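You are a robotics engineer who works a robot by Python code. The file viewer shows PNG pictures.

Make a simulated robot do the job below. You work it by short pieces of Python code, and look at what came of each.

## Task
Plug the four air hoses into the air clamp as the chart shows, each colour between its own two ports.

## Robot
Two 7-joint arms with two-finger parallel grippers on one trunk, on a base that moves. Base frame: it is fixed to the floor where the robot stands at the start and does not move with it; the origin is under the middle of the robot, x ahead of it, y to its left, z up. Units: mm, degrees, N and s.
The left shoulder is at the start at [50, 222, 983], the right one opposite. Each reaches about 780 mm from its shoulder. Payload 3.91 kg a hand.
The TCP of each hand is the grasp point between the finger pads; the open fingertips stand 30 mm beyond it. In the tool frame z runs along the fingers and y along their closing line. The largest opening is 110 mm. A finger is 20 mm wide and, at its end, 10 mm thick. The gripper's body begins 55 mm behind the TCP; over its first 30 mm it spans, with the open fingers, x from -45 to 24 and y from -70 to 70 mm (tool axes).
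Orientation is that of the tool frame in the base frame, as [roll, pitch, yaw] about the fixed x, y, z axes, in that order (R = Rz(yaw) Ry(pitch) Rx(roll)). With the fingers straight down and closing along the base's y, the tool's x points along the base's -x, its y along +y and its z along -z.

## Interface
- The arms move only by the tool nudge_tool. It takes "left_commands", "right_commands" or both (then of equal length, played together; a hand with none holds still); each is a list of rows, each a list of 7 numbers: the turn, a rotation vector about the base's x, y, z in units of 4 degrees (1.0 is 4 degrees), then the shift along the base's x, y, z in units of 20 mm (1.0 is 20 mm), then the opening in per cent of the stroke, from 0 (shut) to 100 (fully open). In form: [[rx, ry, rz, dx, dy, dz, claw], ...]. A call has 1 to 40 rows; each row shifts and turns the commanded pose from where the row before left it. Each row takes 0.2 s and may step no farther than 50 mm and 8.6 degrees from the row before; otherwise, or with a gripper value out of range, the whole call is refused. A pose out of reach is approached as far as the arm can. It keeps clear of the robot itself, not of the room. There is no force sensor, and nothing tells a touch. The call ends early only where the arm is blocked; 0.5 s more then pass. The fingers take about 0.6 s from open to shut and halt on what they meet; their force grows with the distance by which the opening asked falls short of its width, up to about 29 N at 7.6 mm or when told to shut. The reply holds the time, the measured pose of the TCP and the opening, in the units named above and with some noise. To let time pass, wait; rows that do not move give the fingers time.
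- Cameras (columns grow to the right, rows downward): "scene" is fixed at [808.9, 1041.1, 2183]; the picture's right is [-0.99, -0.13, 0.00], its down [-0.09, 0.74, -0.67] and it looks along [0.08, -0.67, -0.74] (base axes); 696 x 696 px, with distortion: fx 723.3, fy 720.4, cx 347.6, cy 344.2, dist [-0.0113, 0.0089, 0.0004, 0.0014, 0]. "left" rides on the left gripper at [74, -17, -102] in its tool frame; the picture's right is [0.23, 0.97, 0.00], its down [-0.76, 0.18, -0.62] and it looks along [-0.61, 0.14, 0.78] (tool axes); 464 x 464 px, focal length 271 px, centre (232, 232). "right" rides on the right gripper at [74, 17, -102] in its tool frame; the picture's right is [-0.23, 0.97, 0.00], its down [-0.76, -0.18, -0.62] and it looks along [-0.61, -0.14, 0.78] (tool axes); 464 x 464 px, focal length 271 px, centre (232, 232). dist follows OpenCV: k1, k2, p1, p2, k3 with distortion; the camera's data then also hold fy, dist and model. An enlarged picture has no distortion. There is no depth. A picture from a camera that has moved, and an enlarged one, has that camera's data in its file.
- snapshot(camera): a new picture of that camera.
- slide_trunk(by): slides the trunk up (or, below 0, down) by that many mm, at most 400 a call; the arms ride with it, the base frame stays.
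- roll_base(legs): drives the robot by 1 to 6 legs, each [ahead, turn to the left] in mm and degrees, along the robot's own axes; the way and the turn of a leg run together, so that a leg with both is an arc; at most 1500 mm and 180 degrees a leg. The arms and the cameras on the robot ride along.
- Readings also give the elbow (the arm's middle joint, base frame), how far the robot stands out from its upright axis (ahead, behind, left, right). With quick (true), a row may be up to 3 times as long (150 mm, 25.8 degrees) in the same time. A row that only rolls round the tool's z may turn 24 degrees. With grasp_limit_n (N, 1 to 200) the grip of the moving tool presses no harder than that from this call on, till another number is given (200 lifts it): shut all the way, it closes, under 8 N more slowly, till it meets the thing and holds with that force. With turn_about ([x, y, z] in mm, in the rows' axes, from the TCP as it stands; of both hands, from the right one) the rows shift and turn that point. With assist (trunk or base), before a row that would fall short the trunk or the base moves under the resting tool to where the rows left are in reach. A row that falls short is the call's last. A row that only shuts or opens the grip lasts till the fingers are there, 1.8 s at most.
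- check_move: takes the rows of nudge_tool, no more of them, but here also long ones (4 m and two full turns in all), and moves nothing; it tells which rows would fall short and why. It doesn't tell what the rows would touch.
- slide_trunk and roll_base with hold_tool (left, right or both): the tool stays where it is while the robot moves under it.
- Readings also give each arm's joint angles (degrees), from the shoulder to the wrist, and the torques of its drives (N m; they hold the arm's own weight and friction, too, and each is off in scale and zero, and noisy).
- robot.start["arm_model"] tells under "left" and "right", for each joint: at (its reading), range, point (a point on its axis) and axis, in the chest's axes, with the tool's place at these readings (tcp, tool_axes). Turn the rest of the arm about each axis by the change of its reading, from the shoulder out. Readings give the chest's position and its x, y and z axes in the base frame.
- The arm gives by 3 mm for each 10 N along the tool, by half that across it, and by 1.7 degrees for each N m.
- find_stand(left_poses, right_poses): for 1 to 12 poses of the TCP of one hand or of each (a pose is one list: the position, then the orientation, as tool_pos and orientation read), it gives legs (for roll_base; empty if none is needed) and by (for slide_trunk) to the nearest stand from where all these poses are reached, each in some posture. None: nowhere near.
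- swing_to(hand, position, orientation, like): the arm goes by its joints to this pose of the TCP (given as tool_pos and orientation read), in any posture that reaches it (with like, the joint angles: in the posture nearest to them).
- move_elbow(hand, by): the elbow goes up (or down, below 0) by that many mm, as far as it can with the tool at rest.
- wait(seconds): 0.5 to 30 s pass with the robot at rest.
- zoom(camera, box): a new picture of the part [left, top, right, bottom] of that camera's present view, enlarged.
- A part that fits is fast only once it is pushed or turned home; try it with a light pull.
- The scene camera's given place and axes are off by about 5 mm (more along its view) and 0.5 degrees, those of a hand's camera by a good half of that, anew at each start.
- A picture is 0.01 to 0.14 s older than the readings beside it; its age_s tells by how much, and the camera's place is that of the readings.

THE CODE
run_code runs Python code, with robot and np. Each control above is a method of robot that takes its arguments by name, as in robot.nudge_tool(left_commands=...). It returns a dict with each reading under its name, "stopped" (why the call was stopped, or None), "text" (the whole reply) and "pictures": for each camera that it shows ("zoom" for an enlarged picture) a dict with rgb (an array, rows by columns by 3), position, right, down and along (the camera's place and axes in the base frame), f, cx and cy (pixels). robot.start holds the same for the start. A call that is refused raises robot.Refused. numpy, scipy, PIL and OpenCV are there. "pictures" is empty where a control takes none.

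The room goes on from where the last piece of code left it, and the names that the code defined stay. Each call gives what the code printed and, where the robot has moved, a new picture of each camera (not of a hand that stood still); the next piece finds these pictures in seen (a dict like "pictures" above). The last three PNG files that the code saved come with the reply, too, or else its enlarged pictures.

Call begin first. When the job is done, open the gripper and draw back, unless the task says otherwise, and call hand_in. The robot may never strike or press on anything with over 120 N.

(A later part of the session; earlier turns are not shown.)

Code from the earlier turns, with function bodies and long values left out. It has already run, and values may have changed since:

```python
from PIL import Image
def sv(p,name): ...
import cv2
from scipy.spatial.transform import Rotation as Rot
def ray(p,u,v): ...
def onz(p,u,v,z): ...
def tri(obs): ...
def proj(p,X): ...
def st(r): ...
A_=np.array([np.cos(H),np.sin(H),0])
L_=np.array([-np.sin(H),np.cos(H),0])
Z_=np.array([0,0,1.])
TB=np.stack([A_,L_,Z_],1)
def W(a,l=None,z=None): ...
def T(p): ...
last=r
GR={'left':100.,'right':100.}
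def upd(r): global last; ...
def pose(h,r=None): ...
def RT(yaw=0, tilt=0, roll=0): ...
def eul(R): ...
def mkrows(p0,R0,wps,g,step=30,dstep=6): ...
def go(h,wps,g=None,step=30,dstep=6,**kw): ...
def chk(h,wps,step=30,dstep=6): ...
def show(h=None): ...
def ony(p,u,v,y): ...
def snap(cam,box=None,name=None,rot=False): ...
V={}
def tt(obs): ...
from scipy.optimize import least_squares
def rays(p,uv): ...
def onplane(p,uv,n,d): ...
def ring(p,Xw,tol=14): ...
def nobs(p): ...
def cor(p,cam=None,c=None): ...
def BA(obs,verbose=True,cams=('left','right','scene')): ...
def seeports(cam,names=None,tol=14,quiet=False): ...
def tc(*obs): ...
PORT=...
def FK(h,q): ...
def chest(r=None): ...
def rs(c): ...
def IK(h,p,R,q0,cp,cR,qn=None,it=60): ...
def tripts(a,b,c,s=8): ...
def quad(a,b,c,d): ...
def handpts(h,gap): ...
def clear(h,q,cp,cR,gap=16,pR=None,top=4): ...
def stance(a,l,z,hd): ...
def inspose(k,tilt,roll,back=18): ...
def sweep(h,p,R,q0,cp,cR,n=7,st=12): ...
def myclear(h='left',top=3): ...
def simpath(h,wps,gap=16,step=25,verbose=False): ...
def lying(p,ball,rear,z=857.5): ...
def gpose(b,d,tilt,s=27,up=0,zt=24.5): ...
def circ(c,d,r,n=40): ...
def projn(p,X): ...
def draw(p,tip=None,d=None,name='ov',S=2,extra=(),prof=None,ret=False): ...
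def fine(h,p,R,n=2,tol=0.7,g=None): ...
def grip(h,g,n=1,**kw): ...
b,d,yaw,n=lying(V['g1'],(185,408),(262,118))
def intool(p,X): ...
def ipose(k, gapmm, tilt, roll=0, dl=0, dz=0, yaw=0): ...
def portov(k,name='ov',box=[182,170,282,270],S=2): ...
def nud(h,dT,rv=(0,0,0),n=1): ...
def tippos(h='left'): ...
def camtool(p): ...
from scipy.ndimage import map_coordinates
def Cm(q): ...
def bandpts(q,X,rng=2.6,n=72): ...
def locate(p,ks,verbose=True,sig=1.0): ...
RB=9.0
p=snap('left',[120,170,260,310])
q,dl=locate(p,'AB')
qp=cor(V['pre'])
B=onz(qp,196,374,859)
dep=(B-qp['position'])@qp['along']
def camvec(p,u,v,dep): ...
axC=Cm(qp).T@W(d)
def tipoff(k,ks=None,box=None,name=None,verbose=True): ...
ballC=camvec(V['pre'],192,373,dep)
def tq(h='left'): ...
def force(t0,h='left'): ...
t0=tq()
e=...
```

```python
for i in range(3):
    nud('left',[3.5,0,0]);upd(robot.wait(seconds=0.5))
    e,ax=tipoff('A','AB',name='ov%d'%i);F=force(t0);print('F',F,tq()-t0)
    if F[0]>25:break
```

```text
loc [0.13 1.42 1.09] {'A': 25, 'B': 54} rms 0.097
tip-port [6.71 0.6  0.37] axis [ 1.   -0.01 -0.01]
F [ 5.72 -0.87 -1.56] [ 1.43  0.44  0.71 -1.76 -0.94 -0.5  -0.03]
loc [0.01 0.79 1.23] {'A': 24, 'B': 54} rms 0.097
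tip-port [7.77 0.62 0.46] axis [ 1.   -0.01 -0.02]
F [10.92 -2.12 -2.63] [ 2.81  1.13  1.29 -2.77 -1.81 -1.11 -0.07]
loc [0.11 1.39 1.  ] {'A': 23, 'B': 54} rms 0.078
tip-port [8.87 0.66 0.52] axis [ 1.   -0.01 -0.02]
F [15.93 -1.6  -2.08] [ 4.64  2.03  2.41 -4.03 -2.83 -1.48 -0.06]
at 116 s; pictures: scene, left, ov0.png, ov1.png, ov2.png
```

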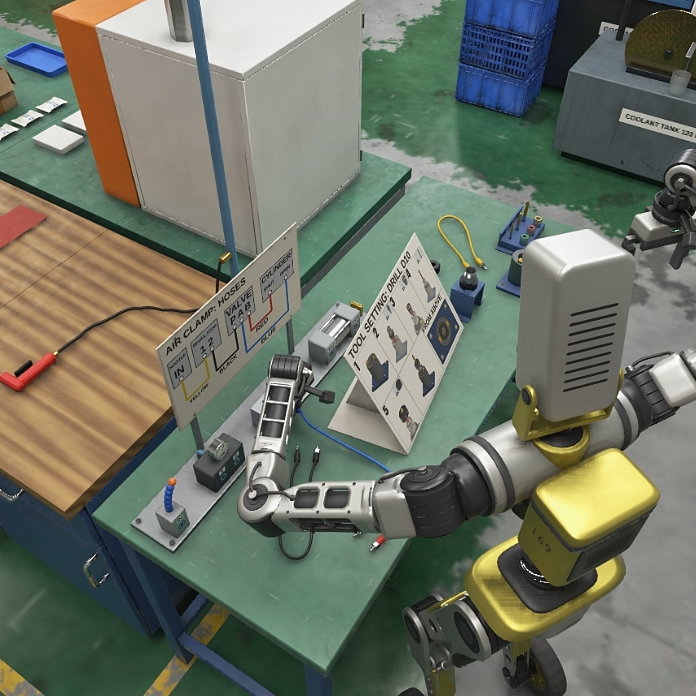

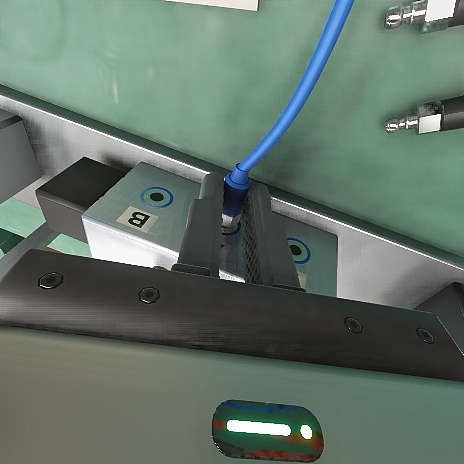

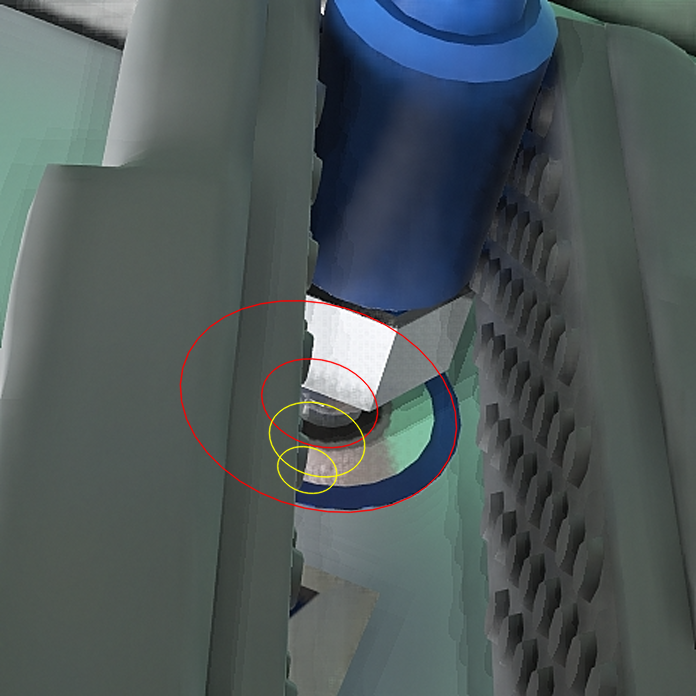

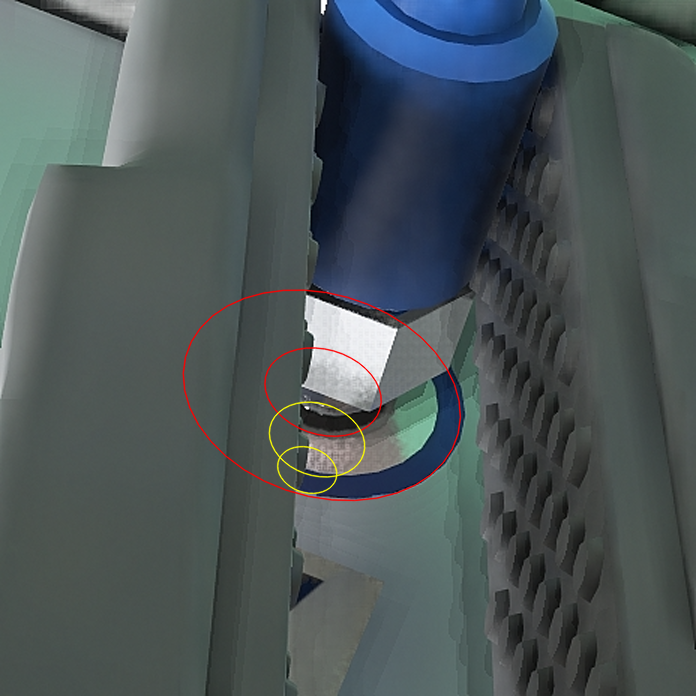

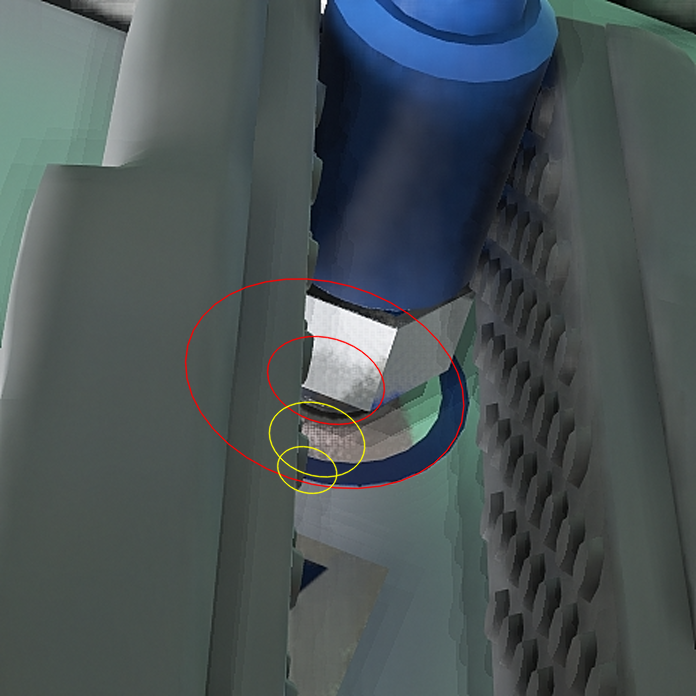

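```python
for i in range(3):
    nud('left',[3.5,0,0]);upd(robot.wait(seconds=0.5))
    e,ax=tipoff('A','AB',name='ov%d'%i);F=force(t0);print('F',F,tq()-t0)
    if F[0]>32 or e[0]>12:break
```

```text
loc [0.69 1.75 1.19] {'A': 19, 'B': 53} rms 0.071
tip-port [13.05  0.71  0.68] axis [ 1.   -0.01 -0.02]
F [15.81 -2.07 -1.61] [ 4.82  1.76  2.59 -3.84 -2.74 -1.62 -0.11]
at 117 s; pictures: scene, left, ov0.png
```

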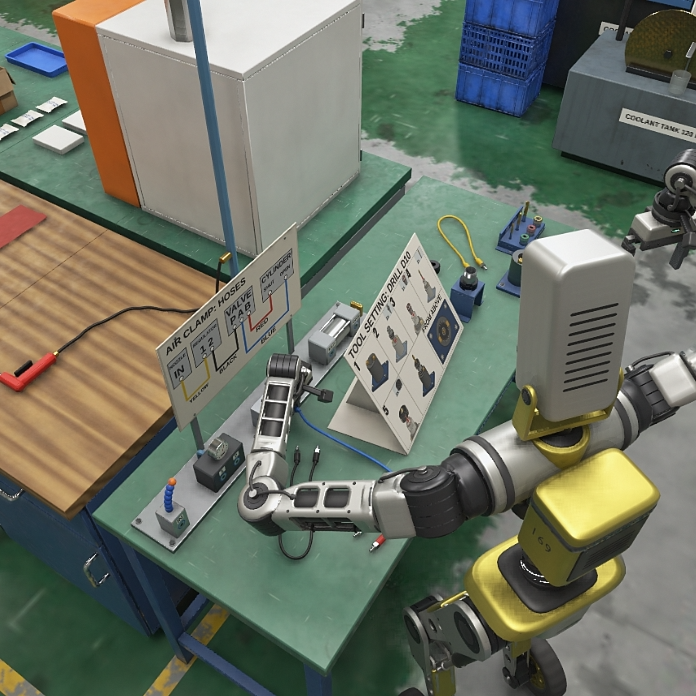

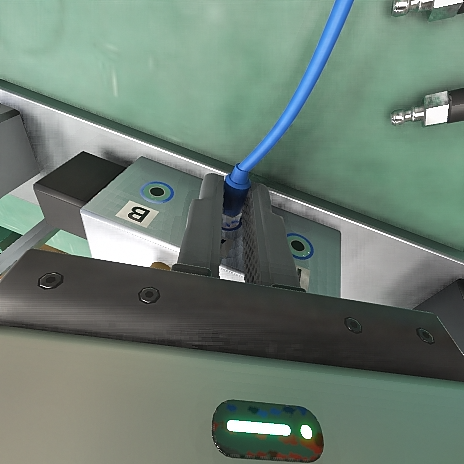

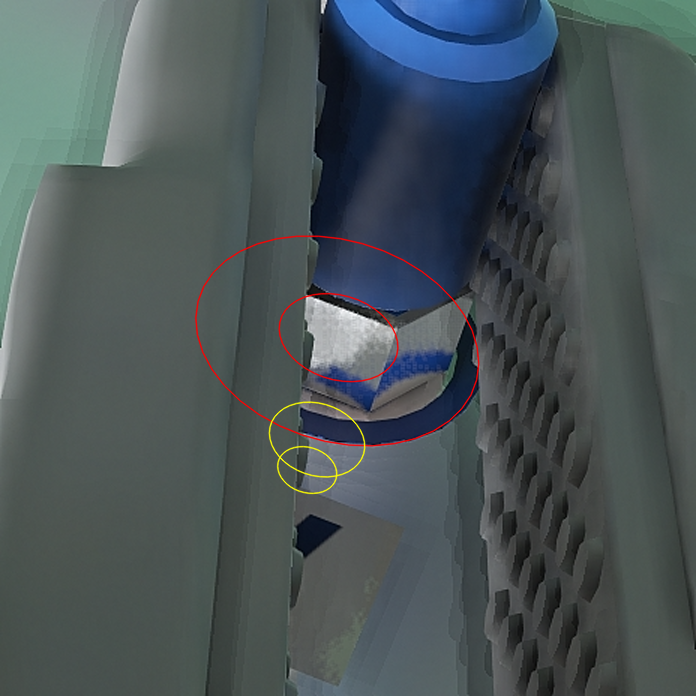

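```python
for dx in (2,-5,-5,-4):
    nud('left',[dx,0,0]);upd(robot.wait(seconds=0.5))
    e,ax=tipoff('A','AB',name='ov',verbose=False);F=force(t0);print(dx,e,'F',F)
```

```text
2 [13.01  0.73  0.71] F [19.27 -2.74 -2.5 ]
-5 [12.88  0.82  0.83] F [ 8.49 -2.28 -3.56]
-5 [13.06  0.74  0.82] F [-1.76 -1.87 -2.78]
-4 [12.87  0.81  0.84] F [-9.82 -0.9  -2.45]
at 121 s; pictures: scene, ov.png
```

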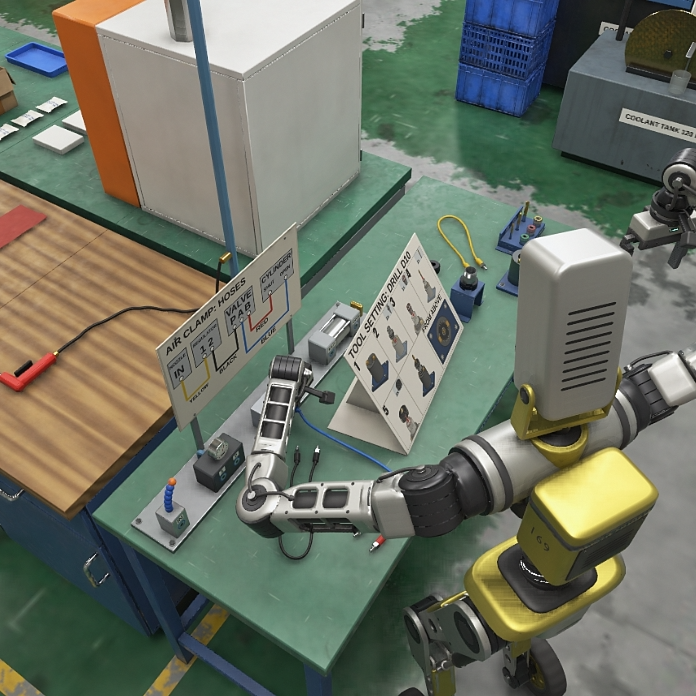

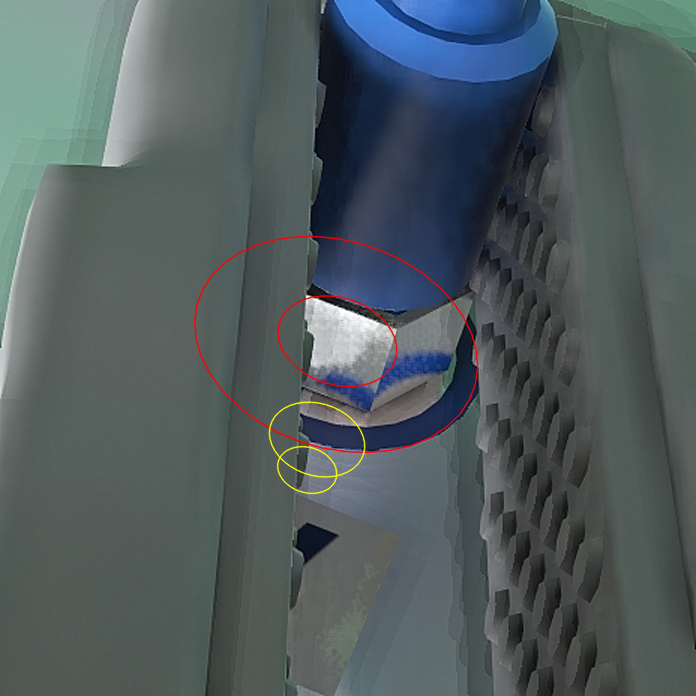

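```python
nud('left',[4.5,0,0]);print(force(t0));grip('left',26);
p0,R0=pose('left')
w=[(p0-R0[:,2]*32,R0),(p0-R0[:,2]*50+W(0,90,0),R0),(W(830,700,1060),RT(0,5,0))]
print(simpath('left',w,30))
go('left',w[:2],step=15);go('left',w[2:]);show('left')
snap('left',None,'a')
```

```text
[-2.94 -1.52 -3.38]
([(10, 'fin', 'valve'), (26, 'fin', 'knobs'), (38, 'cam', 'card'), (40, 'body', 'gauge')], [58.0, 80.0, -42.0, 121.0, -91.0, 105.0, -113.0])
left T [ 830.55  700.54 1057.8 ] z [0.089, 0.005, -0.996] x [-0.996, 0.003, -0.089] gap 28.2 elb [ 695.53  952.48 1166.1 ] q [57.7, 79.9, -42.2, 120.9, -91.5, 104.5, -113.0]
chest [ 344.03  558.19 1188.7 ] base [545.1, 362.2, -54.1] t 126.3
at 126 s; pictures: scene, left, a.png
```

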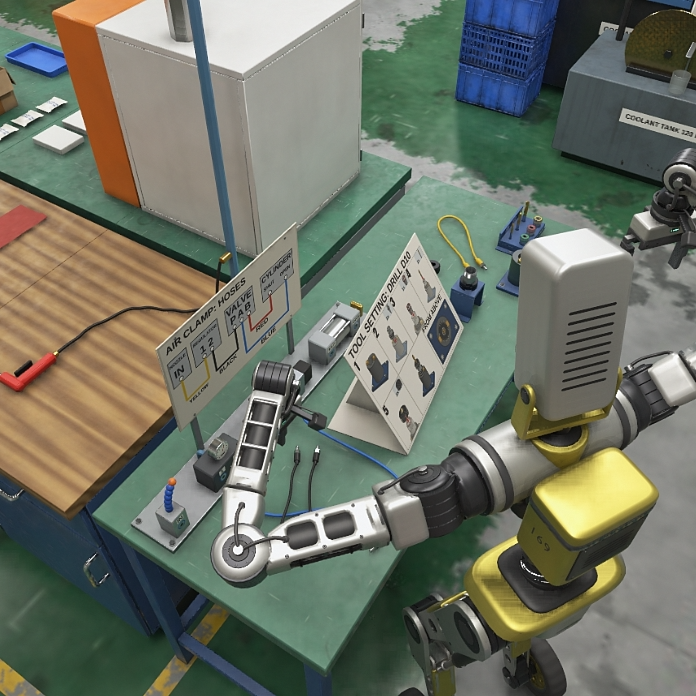

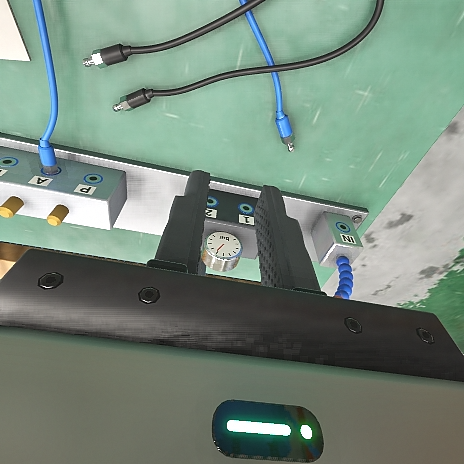

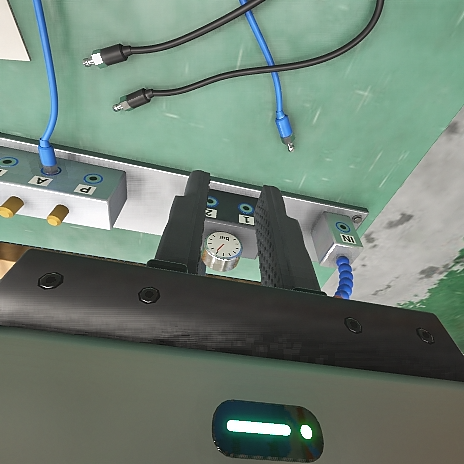

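```python
w=[(W(800,720,1180),RT(0,-15,0))]
print(simpath('left',w,30),chk('left',w))
go('left',w);upd(robot.wait(seconds=0.5));show('left')
def topview(p,name,z=853,ar=(520,1000),lr=(400,960),s=1.6):
    q=cor(p);aa=np.arange(ar[1],ar[0],-1/s);ll=np.arange(lr[1],lr[0],-1/s)
    Aa,Ll=np.meshgrid(aa,ll,indexing='ij');X=np.stack([Aa,Ll,np.full_like(Aa,z)],-1).reshape(-1,3)@TB.T
    uv=projn(q,X).astype('float32').reshape(*Aa.shape,2)
    im=cv2.remap(np.ascontiguousarray(q['rgb']).astype('uint8'),uv[...,0],uv[...,1],cv2.INTER_CUBIC)
    for a in range(int(np.ceil(ar[0]/50))*50,ar[1],50):
        y=int((ar[1]-a)*s);cv2.putText(im,str(a),(2,y+4),0,0.4,(255,255,0),1)
        for l in range(int(np.ceil(lr[0]/50))*50,lr[1],50):
            x=int((lr[1]-l)*s);cv2.circle(im,(x,y),1,(255,255,0),-1)
    for l in range(int(np.ceil(lr[0]/50))*50,lr[1],50):
        cv2.putText(im,str(l),(int((lr[1]-l)*s)-12,12),0,0.4,(255,255,0),1)
    Image.fromarray(im).save(name+'.png')
    return lambda x,y:np.array([ar[1]-y/s,lr[1]-x/s,z])
tv=topview(snap('left'),'top')
```

```text
([(-35, 'ik', 'fail'), (142, 'body', 'card'), (143, 'fin', 'gauge'), (158, 'body', 'chart')], [117.0, 75.0, -87.0, 103.0, -60.0, 115.0, -112.0]) every row is in reach
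left T [ 797.75  719.78 1180.3 ] z [-0.262, -0.003, -0.965] x [-0.965, 0.002, 0.262] gap 28.2 elb [ 691.54  940.69 1267.2 ] q [147.3, 73.5, -123.2, 103.7, -55.8, 115.4, -116.5]
chest [ 343.86  558.33 1189.1 ] base [545.0, 362.2, -54.1] t 128.7
at 129 s; pictures: scene, left, top.png
```

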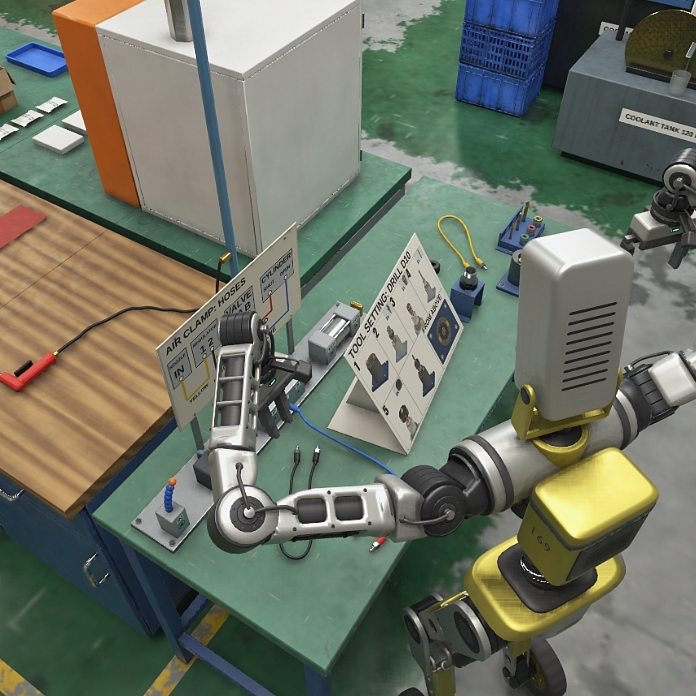

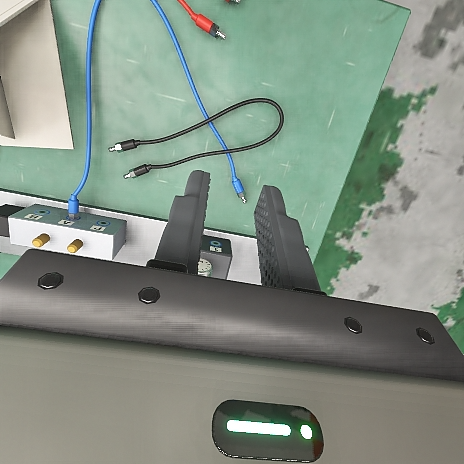

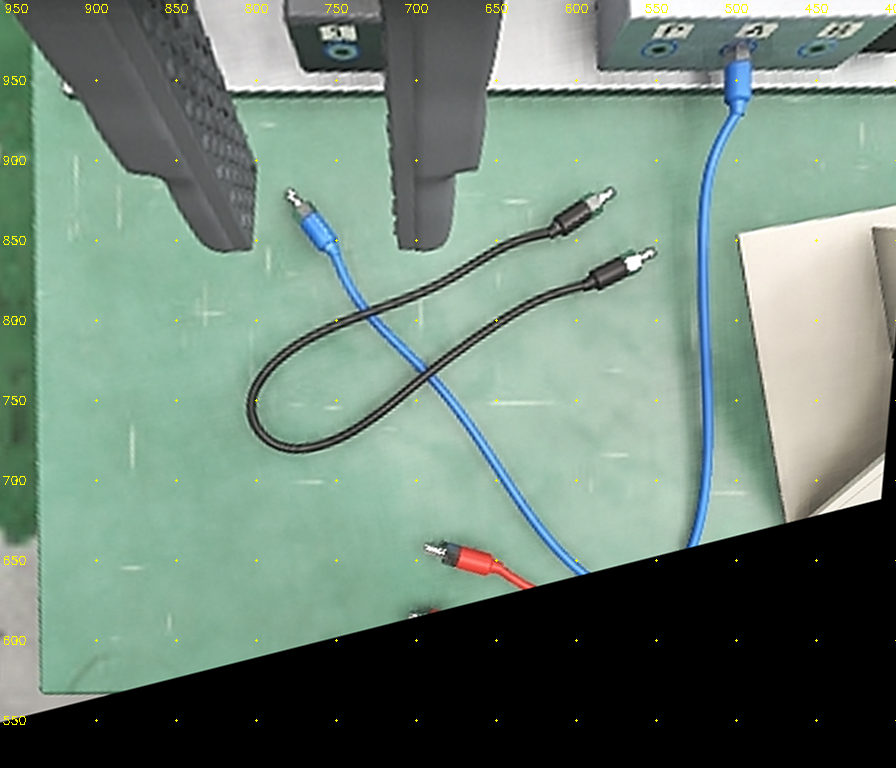

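```python
Rg=RT(33,0)
w=[(W(800,740,1060),RT(15,5)),(W(731,796,930),Rg)]
print(simpath('left',w,30),chk('left',w))
go('left',w,g=26);upd(robot.wait(seconds=0.5));show('left')
tv=topview(snap('left'),'top',ar=(680,830),lr=(700,860),s=4)
```

```text
([(50, 'fin', 'table'), (135, 'body', 'table'), (150, 'fin', 'gauge'), (159, 'body', 'pipe')], [131.0, 122.0, -135.0, 137.0, -110.0, 99.0, -97.0]) every row is in reach
left T [734.53 796.67 930.3 ] z [0.001, 0.002, -1.0] x [-0.839, -0.545, -0.002] gap 28.2 elb [ 550.17 1014.57 1139.3 ] q [111.1, 114.1, -122.0, 136.0, -105.0, 87.5, -93.2]
chest [ 344.5   557.42 1186.3 ] base [545.0, 362.2, -54.1] t 131.9
at 132 s; pictures: scene, left, top.png
```

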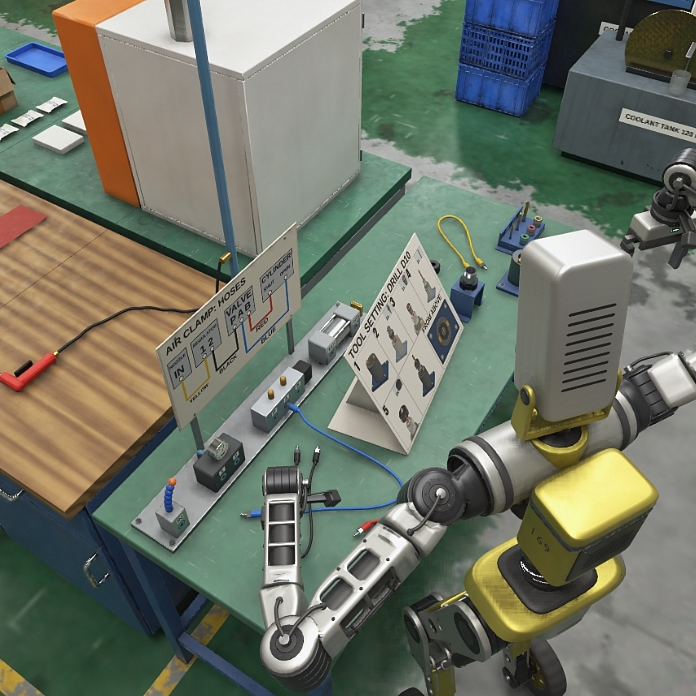

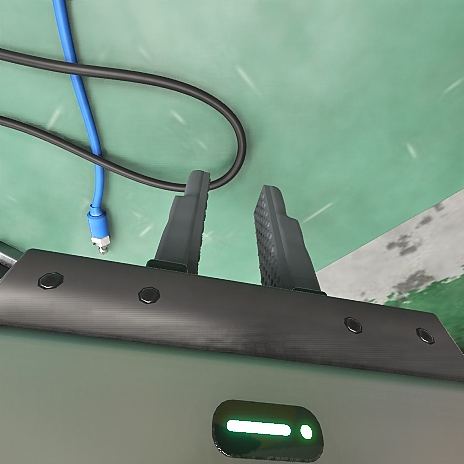

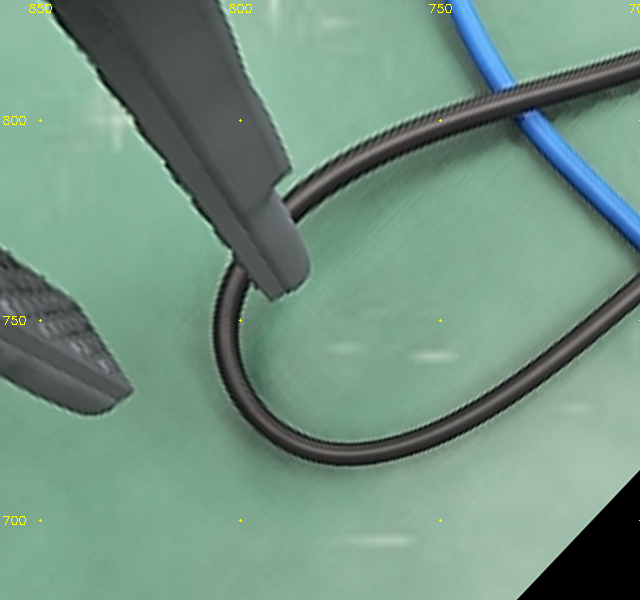

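```python
go('left',[(W(728,798,890),Rg)],step=15);upd(robot.wait(seconds=0.5));print(T(pose('left')[0]))
go('left',[(W(728,798,880.5),Rg)],step=6);upd(robot.wait(seconds=0.5));print(T(pose('left')[0]))
print(grip('left',0))
go('left',[(W(735,788,960),Rg)],step=15);upd(robot.wait(seconds=0.5));show('left')
```

```text
[726.33 797.7  891.7 ]
[729.87 797.91 880.9 ]
5.2
left T [732.63 787.5  957.8 ] z [0.0, 0.006, -1.0] x [-0.837, -0.548, -0.003] gap 5.2 elb [ 563.95 1016.03 1167.1 ] q [100.6, 110.8, -108.7, 138.0, -99.1, 87.2, -89.5]
chest [ 345.35  559.14 1190.3 ] base [545.0, 362.2, -54.1] t 137.4
at 137 s; pictures: scene, left
```

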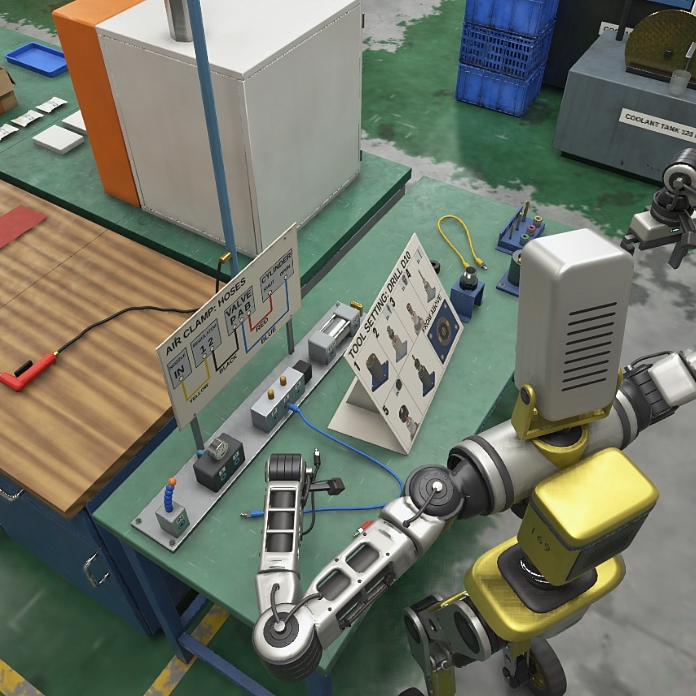

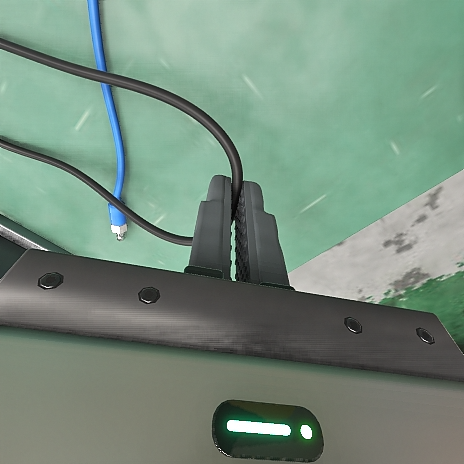

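```python
CMD={}
def est(h):
    p,R=pose(h)
    if h in CMD:
        pc,Rc=CMD[h];rv=Rot.from_matrix(R@Rc.T).as_rotvec()
        if np.linalg.norm(p-pc)<4.5 and np.degrees(np.linalg.norm(rv))<1.5:
            return pc+0.3*(p-pc),Rot.from_rotvec(0.3*rv).as_matrix()@Rc
    return p,R
def go(h,wps,g=None,step=30,dstep=6,**kw):
    if g is not None: GR[h]=g
    p0,R0=est(h)
    rows=mkrows(p0,R0,wps,GR[h],step,dstep)
    for i in range(0,len(rows),40):
        r=upd(robot.nudge_tool(**{h+'_commands':rows[i:i+40]},**kw))
        if r.get('stopped'):CMD.pop(h,None);return r
    CMD[h]=(np.array(wps[-1][0],float),wps[-1][1])
    r=upd(robot.wait(seconds=0.5))
    return r
def nud(h,dT,rv=(0,0,0),n=1):
    d=W(dT)/n/20;w=W(rv)/n/4
    if h in CMD: CMD[h]=(CMD[h][0]+W(dT),Rot.from_rotvec(W(rv),degrees=True).as_matrix()@CMD[h][1])
    upd(robot.nudge_tool(**{h+'_commands':[[*map(float,w),*map(float,d),float(GR[h])]]*n}))
    return upd(robot.wait(seconds=0.5))
w=[(W(770,740,1080),RT(33,0)),(W(820,690,1190),RT(33,0))]
print(simpath('left',w,5),chk('left',w))
go('left',w,step=20);show('left')
```

```text
([(-4, 'ik', 'fail'), (98, 'fin', 'table'), (153, 'body', 'chart'), (167, 'body', 'pipe')], [121.0, 72.0, -89.0, 108.0, -70.0, 115.0, -77.0]) every row is in reach
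left T [ 821.98  689.82 1190.2 ] z [0.002, -0.007, -1.0] x [-0.839, -0.545, 0.002] gap 4.9 elb [ 711.14  924.45 1248.9 ] q [123.5, 72.0, -90.8, 107.3, -69.5, 115.7, -77.7]
chest [ 344.01  557.52 1185.8 ] base [545.0, 362.2, -54.1] t 141.2
at 141 s; pictures: scene, left
```

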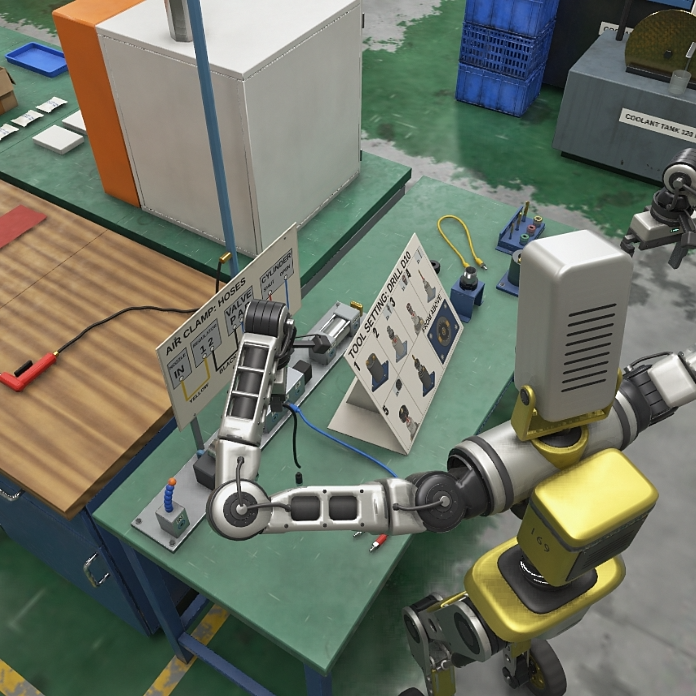

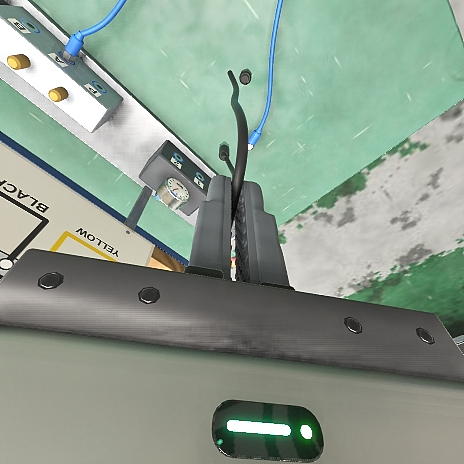

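```python
upd(robot.wait(seconds=2))
snap('left',[180,50,300,170],'a');snap('scene',[240,400,356,516],'b')
```

```text
at 147 s; pictures: scene, a.png, b.png
```

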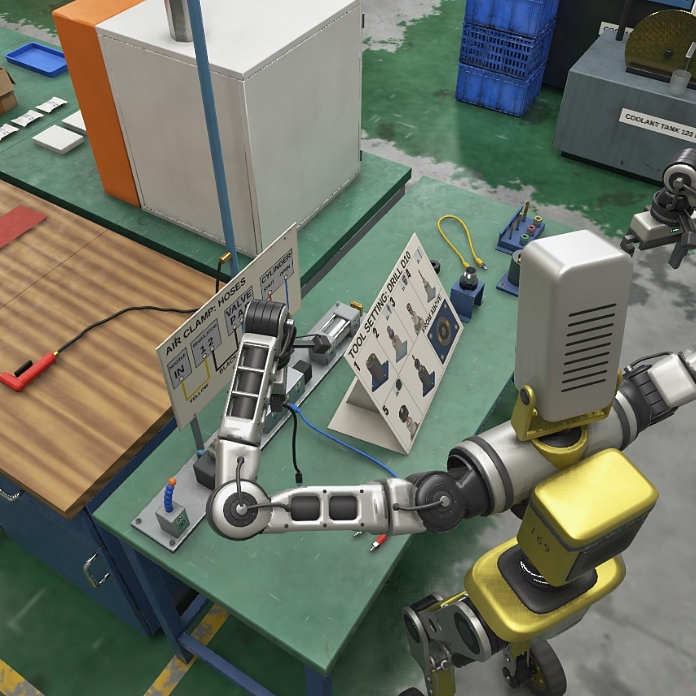

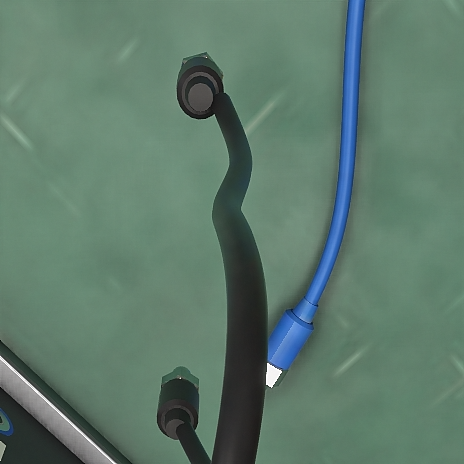

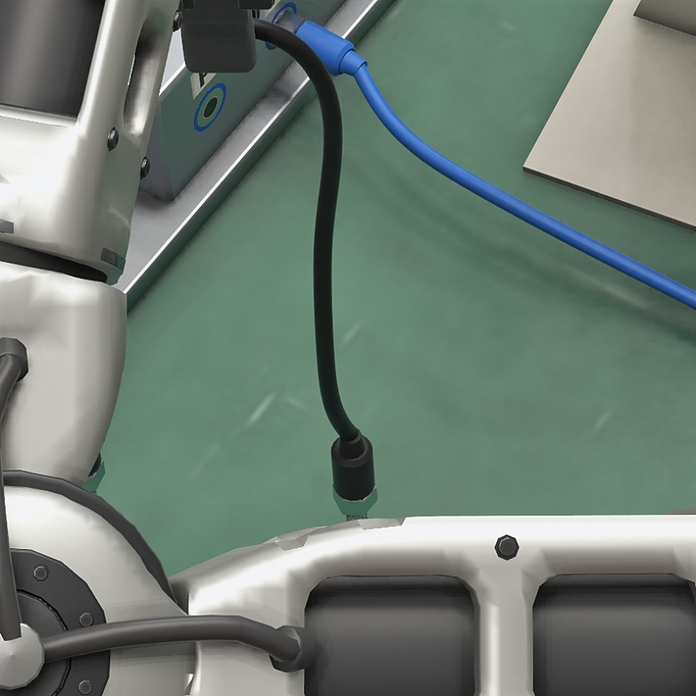

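```python
w1=[(W(860,845,1185),RT(85,0))]
w2=[(W(860,845,1145),RT(85,0)),(W(810,850,1120),RT(85,0)),(W(740,858,1060),RT(85,0)),(W(680,866,980),RT(85,0)),(W(640,872,900),RT(85,0))]
print(simpath('left',w1+w2,5),chk('left',w1+w2))
go('left',w1,step=10,dstep=3);upd(robot.wait(seconds=4));show('left')
```

```text
([(-1, 'ik', 'fail'), (20, 'fin', 'table'), (98, 'body', 'chart'), (105, 'body', 'table')], [104.0, 147.0, -120.0, 143.0, -115.0, 86.0, -66.0]) left hand would fall short: row 6, 7, 8, 9, 12, 13, 14, 15 (row 6: joint 1, 6 at its end (1 is at the shoulder); short by 5.0 mm and 1.0 degrees; another posture of the arm reaches the last pose; with assist the robot looks for a place from which the rows are in reach)
left T [ 847.3   787.68 1187.2 ] z [-0.001, -0.007, -1.0] x [-0.405, -0.914, 0.007] gap 5.4 elb [ 663.61  967.94 1242.8 ] q [167.1, 81.3, -138.1, 101.7, -74.2, 115.6, -65.1]
chest [ 344.85  558.57 1193.2 ] base [545.0, 362.2, -54.1] t 157.6
at 158 s; pictures: scene, left
```

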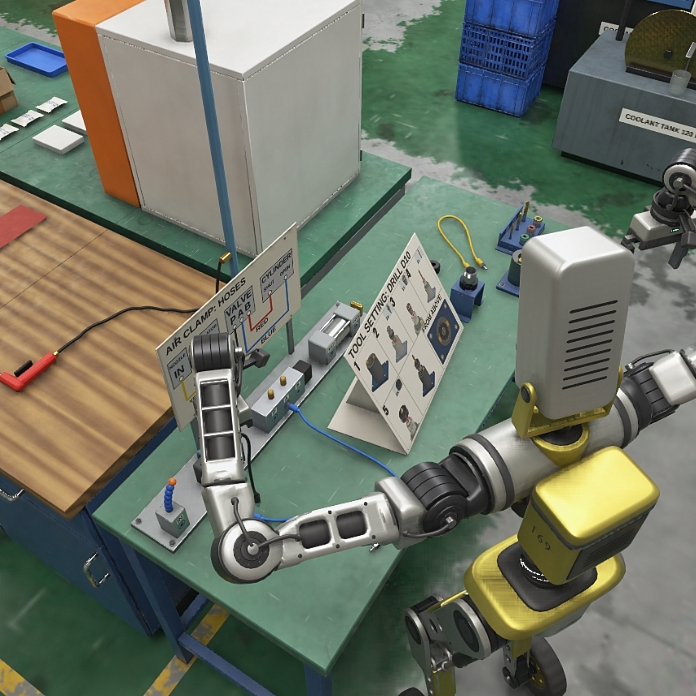

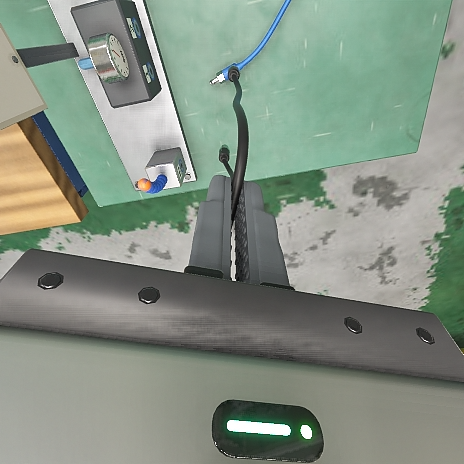

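```python
CMD.pop('left',None)
def safe(h,wps,mn=8,gap=None,**kw):
    t=chk(h,wps);s=simpath(h,wps,gap or last[h+'_finger_gap'])
    bad=[x for x in s[0] if x[0]<mn and x[1]!='ik' and not(x[1]=='fin' and x[2]=='table')]
    if 'every row' not in t or bad:
        print('REFUSED',t,s);raise RuntimeError('unsafe')
    r=go(h,wps,**kw);p,R=pose(h)
    if np.linalg.norm(p-wps[-1][0])>6: print('OFF by',T(p-wps[-1][0]),r.get('text','')[:300]);CMD.pop(h,None);raise RuntimeError('short')
    return s
upd(robot.slide_trunk(by=40,hold_tool='left'))
print(safe('left',[(W(850,790,1180),RT(70,0,-20)),(W(860,845,1175),RT(85,0,-20))],step=10,dstep=3));upd(robot.wait(seconds=3));show('left')
w2=[(W(860,845,1145),RT(85,0,-20)),(W(810,850,1120),RT(85,0,-15)),(W(740,858,1060),RT(85,0,-5)),(W(690,866,990),RT(85,0)),(W(650,872,900),RT(85,0))]
print(simpath('left',w2,5),chk('left',w2))
```

```text
([(-3, 'ik', 'fail'), (119, 'body', 'chart'), (160, 'fin', 'pipe'), (161, 'fin', 'chart')], [162.0, 107.0, -122.0, 116.0, -103.0, 115.0, -59.0])
left T [ 860.63  845.21 1174.  ] z [0.338, -0.028, -0.941] x [-0.087, -0.996, -0.002] gap 5.4 elb [ 619.14  994.21 1174.3 ] q [147.2, 104.3, -110.3, 115.3, -99.2, 111.4, -57.5]
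chest [ 342.84  558.85 1228.4 ] base [545.0, 362.2, -54.1] t 165.8
([(-2, 'ik', 'fail'), (20, 'fin', 'table'), (105, 'body', 'table'), (132, 'fin', 'pipe')], [112.0, 147.0, -131.0, 137.0, -123.0, 85.0, -68.0]) every row is in reach
at 166 s; pictures: scene, right, left
```

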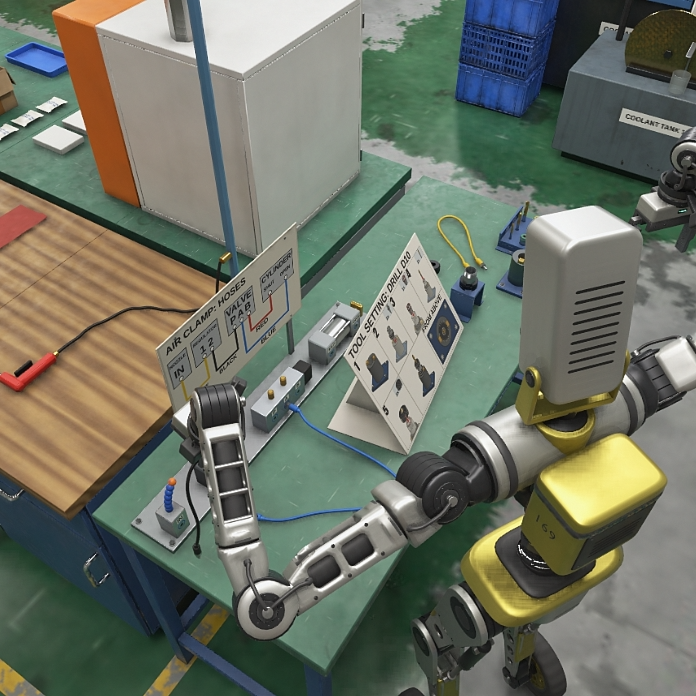

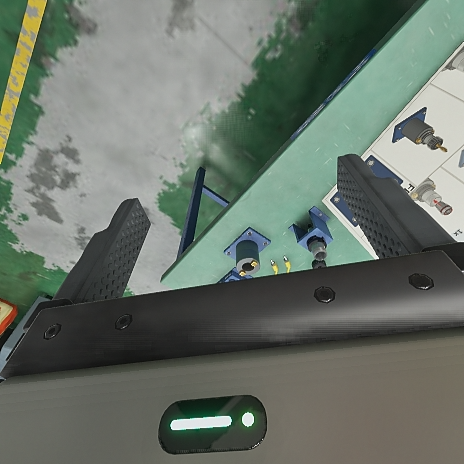

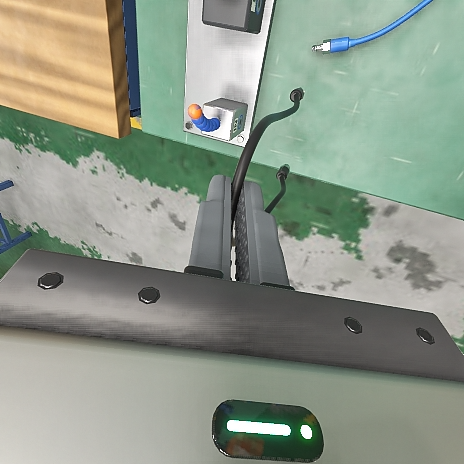

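```python
w2=[(W(850,842,1150),RT(85,0,-20)),(W(800,845,1118),RT(85,0,-15)),(W(740,852,1060),RT(85,0,-5)),(W(690,858,990),RT(85,0))]
print(safe('left',w2,step=10,dstep=3));show('left')
```

```text
([(110, 'fin', 'table'), (140, 'fin', 'pipe'), (143, 'body', 'chart'), (171, 'fin', 'chart')], [126.0, 140.0, -117.0, 140.0, -110.0, 109.0, -62.0])
left T [689.89 859.05 991.3 ] z [0.002, 0.003, -1.0] x [-0.087, -0.996, -0.003] gap 5.4 elb [ 452.23 1019.21 1196.9 ] q [98.7, 132.3, -107.4, 140.0, -102.4, 87.5, -56.9]
chest [ 344.06  559.09 1231.7 ] base [545.0, 362.2, -54.1] t 176.0
at 176 s; pictures: scene, left
```

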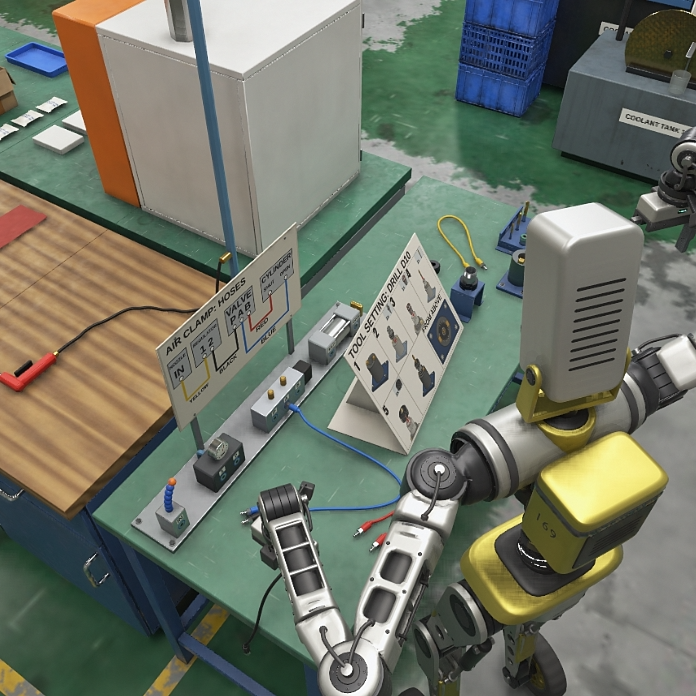

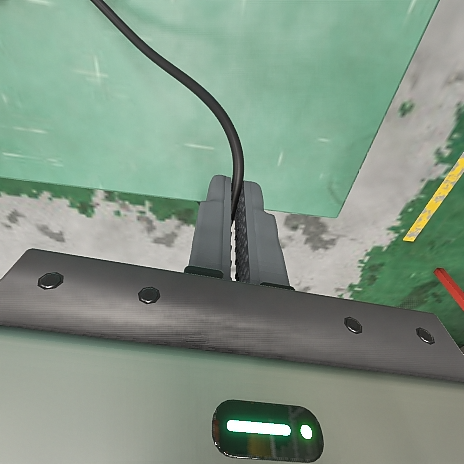

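```python
snap('scene',[190,480,380,670],'a')
```

```text
at 177 s; pictures: a.png
```

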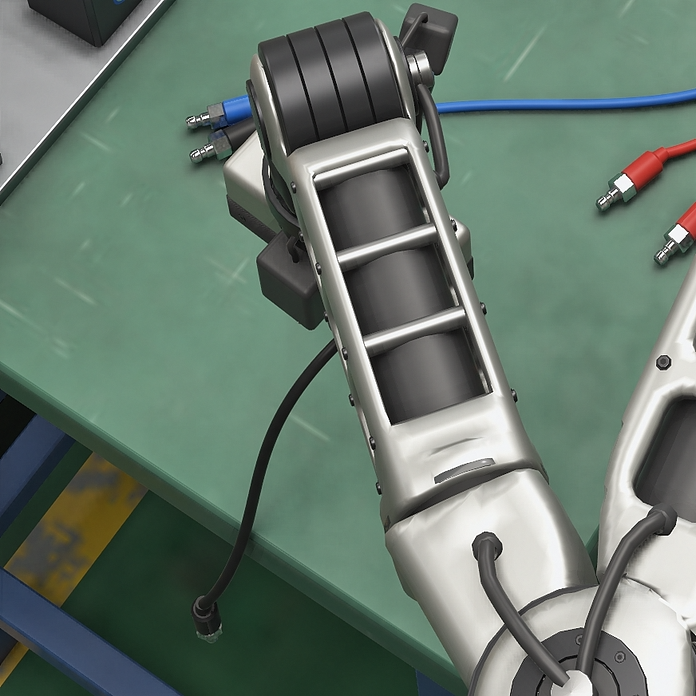

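```python
w=[(W(740,880,1080),RT(85,0,-5)),(W(770,880,1150),RT(85,0,-20)),(W(790,870,1195),RT(85,0,-28))]
print(safe('left',w,step=10,dstep=3));upd(robot.wait(seconds=3))
print(safe('left',[(W(850,825,1195),RT(85,0,-28))],step=6,dstep=3));upd(robot.wait(seconds=8));show('left')
snap('left',[220,50,380,210],'a');snap('scene',[150,460,290,600],'b')
```

```text
([(129, 'fin', 'table'), (177, 'body', 'pipe'), (183, 'fin', 'pipe'), (213, 'body', 'table')], [110.0, 120.0, -70.0, 130.0, -89.0, 102.0, -59.0])
([(155, 'body', 'chart'), (166, 'fin', 'chart'), (183, 'fin', 'pipe'), (203, 'cam', 'chart')], [101.0, 106.0, -70.0, 123.0, -94.0, 97.0, -51.0])
left T [ 850.66  825.66 1196.9 ] z [0.466, -0.042, -0.884] x [-0.091, -0.996, 0.0] gap 5.4 elb [ 580.4 1014.1 1225.3] q [99.5, 106.0, -67.7, 122.7, -93.2, 96.4, -51.5]
chest [ 343.84  557.88 1229.9 ] base [545.0, 362.2, -54.1] t 197.6
at 198 s; pictures: scene, left, a.png, b.png
```

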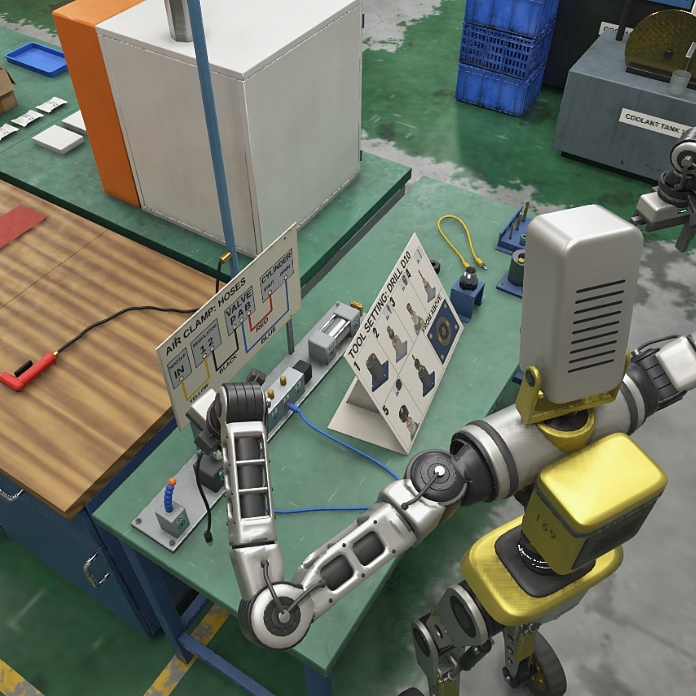

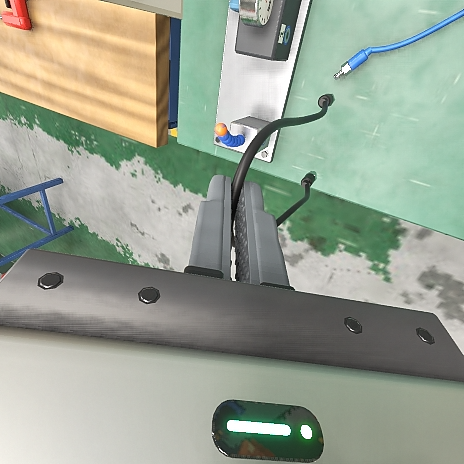

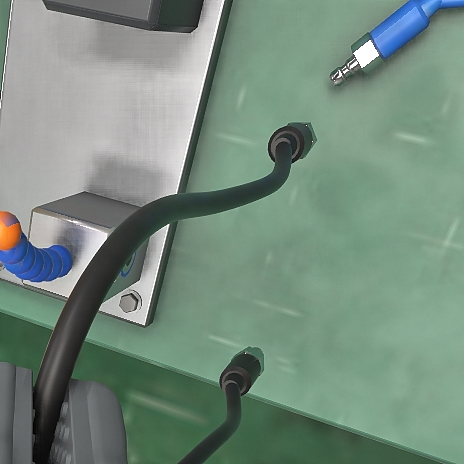

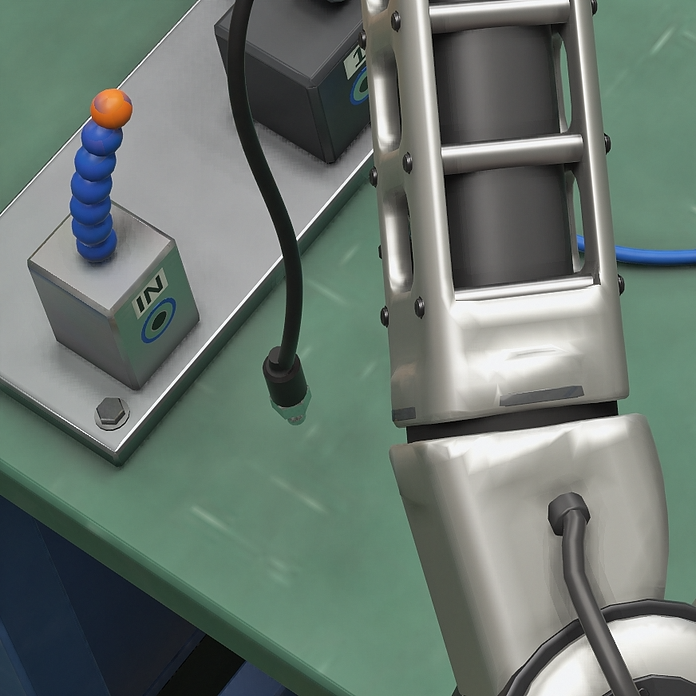

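```python
print('left plug rear',tc(('a',234,383),('b',283,362)),'hex',tc(('a',252,360),('b',290,406)))
for z in (900,920,940): print(T(onz(cor(V['a']),285,147,z)),T(onz(cor(V['a']),305,138,z-30)))
```

```text
left plug rear (array([856.35, 885.92, 973.04]), [1.8, 1.8]) hex (array([857.54, 886.99, 938.8 ]), [1.1, 1.1])
[880.87 804.67 900.  ] [878.36 802.84 870.  ]
[877.37 802.06 920.  ] [875.22 800.5  890.  ]
[873.86 799.45 940.  ] [872.09 798.16 910.  ]
at 198 s; pictures: none, as the robot has not moved
```

```python
def apex(a,l,z,roll,yaw=88):
    R=RT(yaw,0,roll);return W(a,l,z)-R[:,2]*27,R
w=[apex(890,828,1125,-20),apex(885,828,1101,-15),apex(815,832,1093,-10),apex(755,836,1066,-5),apex(705,840,1026,0)]
print(safe('left',w,step=8,dstep=3));show('left')
```

```text
([(110, 'body', 'chart'), (110, 'fin', 'pipe'), (139, 'cam', 'chart'), (142, 'fin', 'chart')], [90.0, 125.0, -87.0, 140.0, -87.0, 92.0, -48.0])
left T [ 704.12  841.07 1053.6 ] z [0.002, -0.004, -1.0] x [-0.031, -1.0, 0.003] gap 5.3 elb [ 483.68 1025.83 1224.5 ] q [90.8, 126.0, -86.1, 140.0, -86.6, 93.1, -48.4]
chest [ 343.37  558.66 1226.1 ] base [545.0, 362.2, -54.1] t 206.1
at 206 s; pictures: scene, left
```

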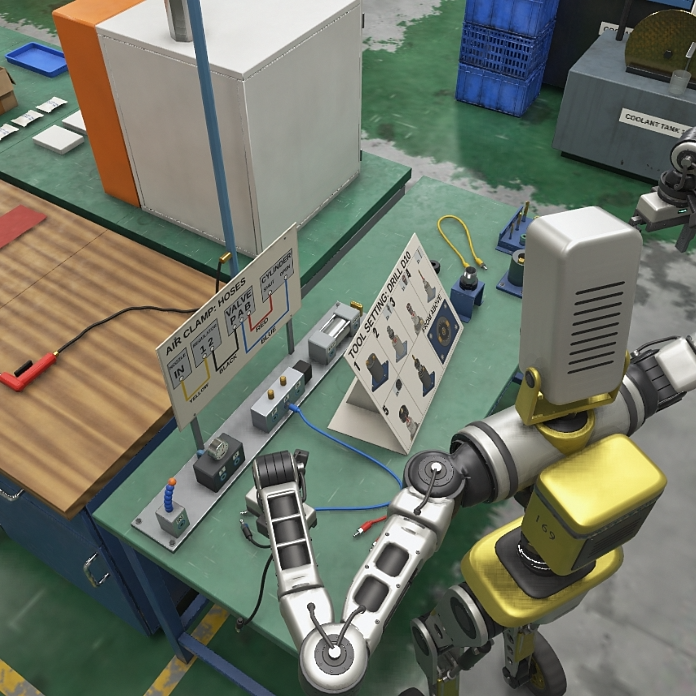

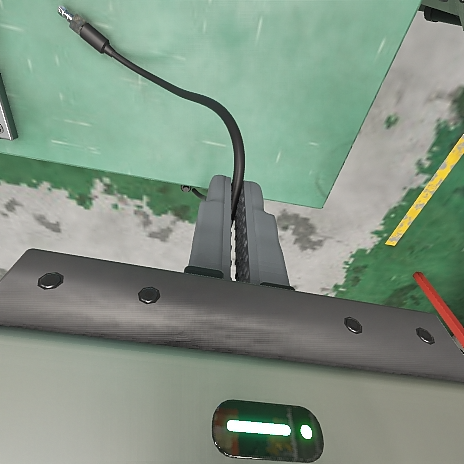

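```python
snap('left',[140,130,240,230],'a');snap('scene',[190,520,320,650],'b')
```

```text
at 210 s; pictures: a.png, b.png
```

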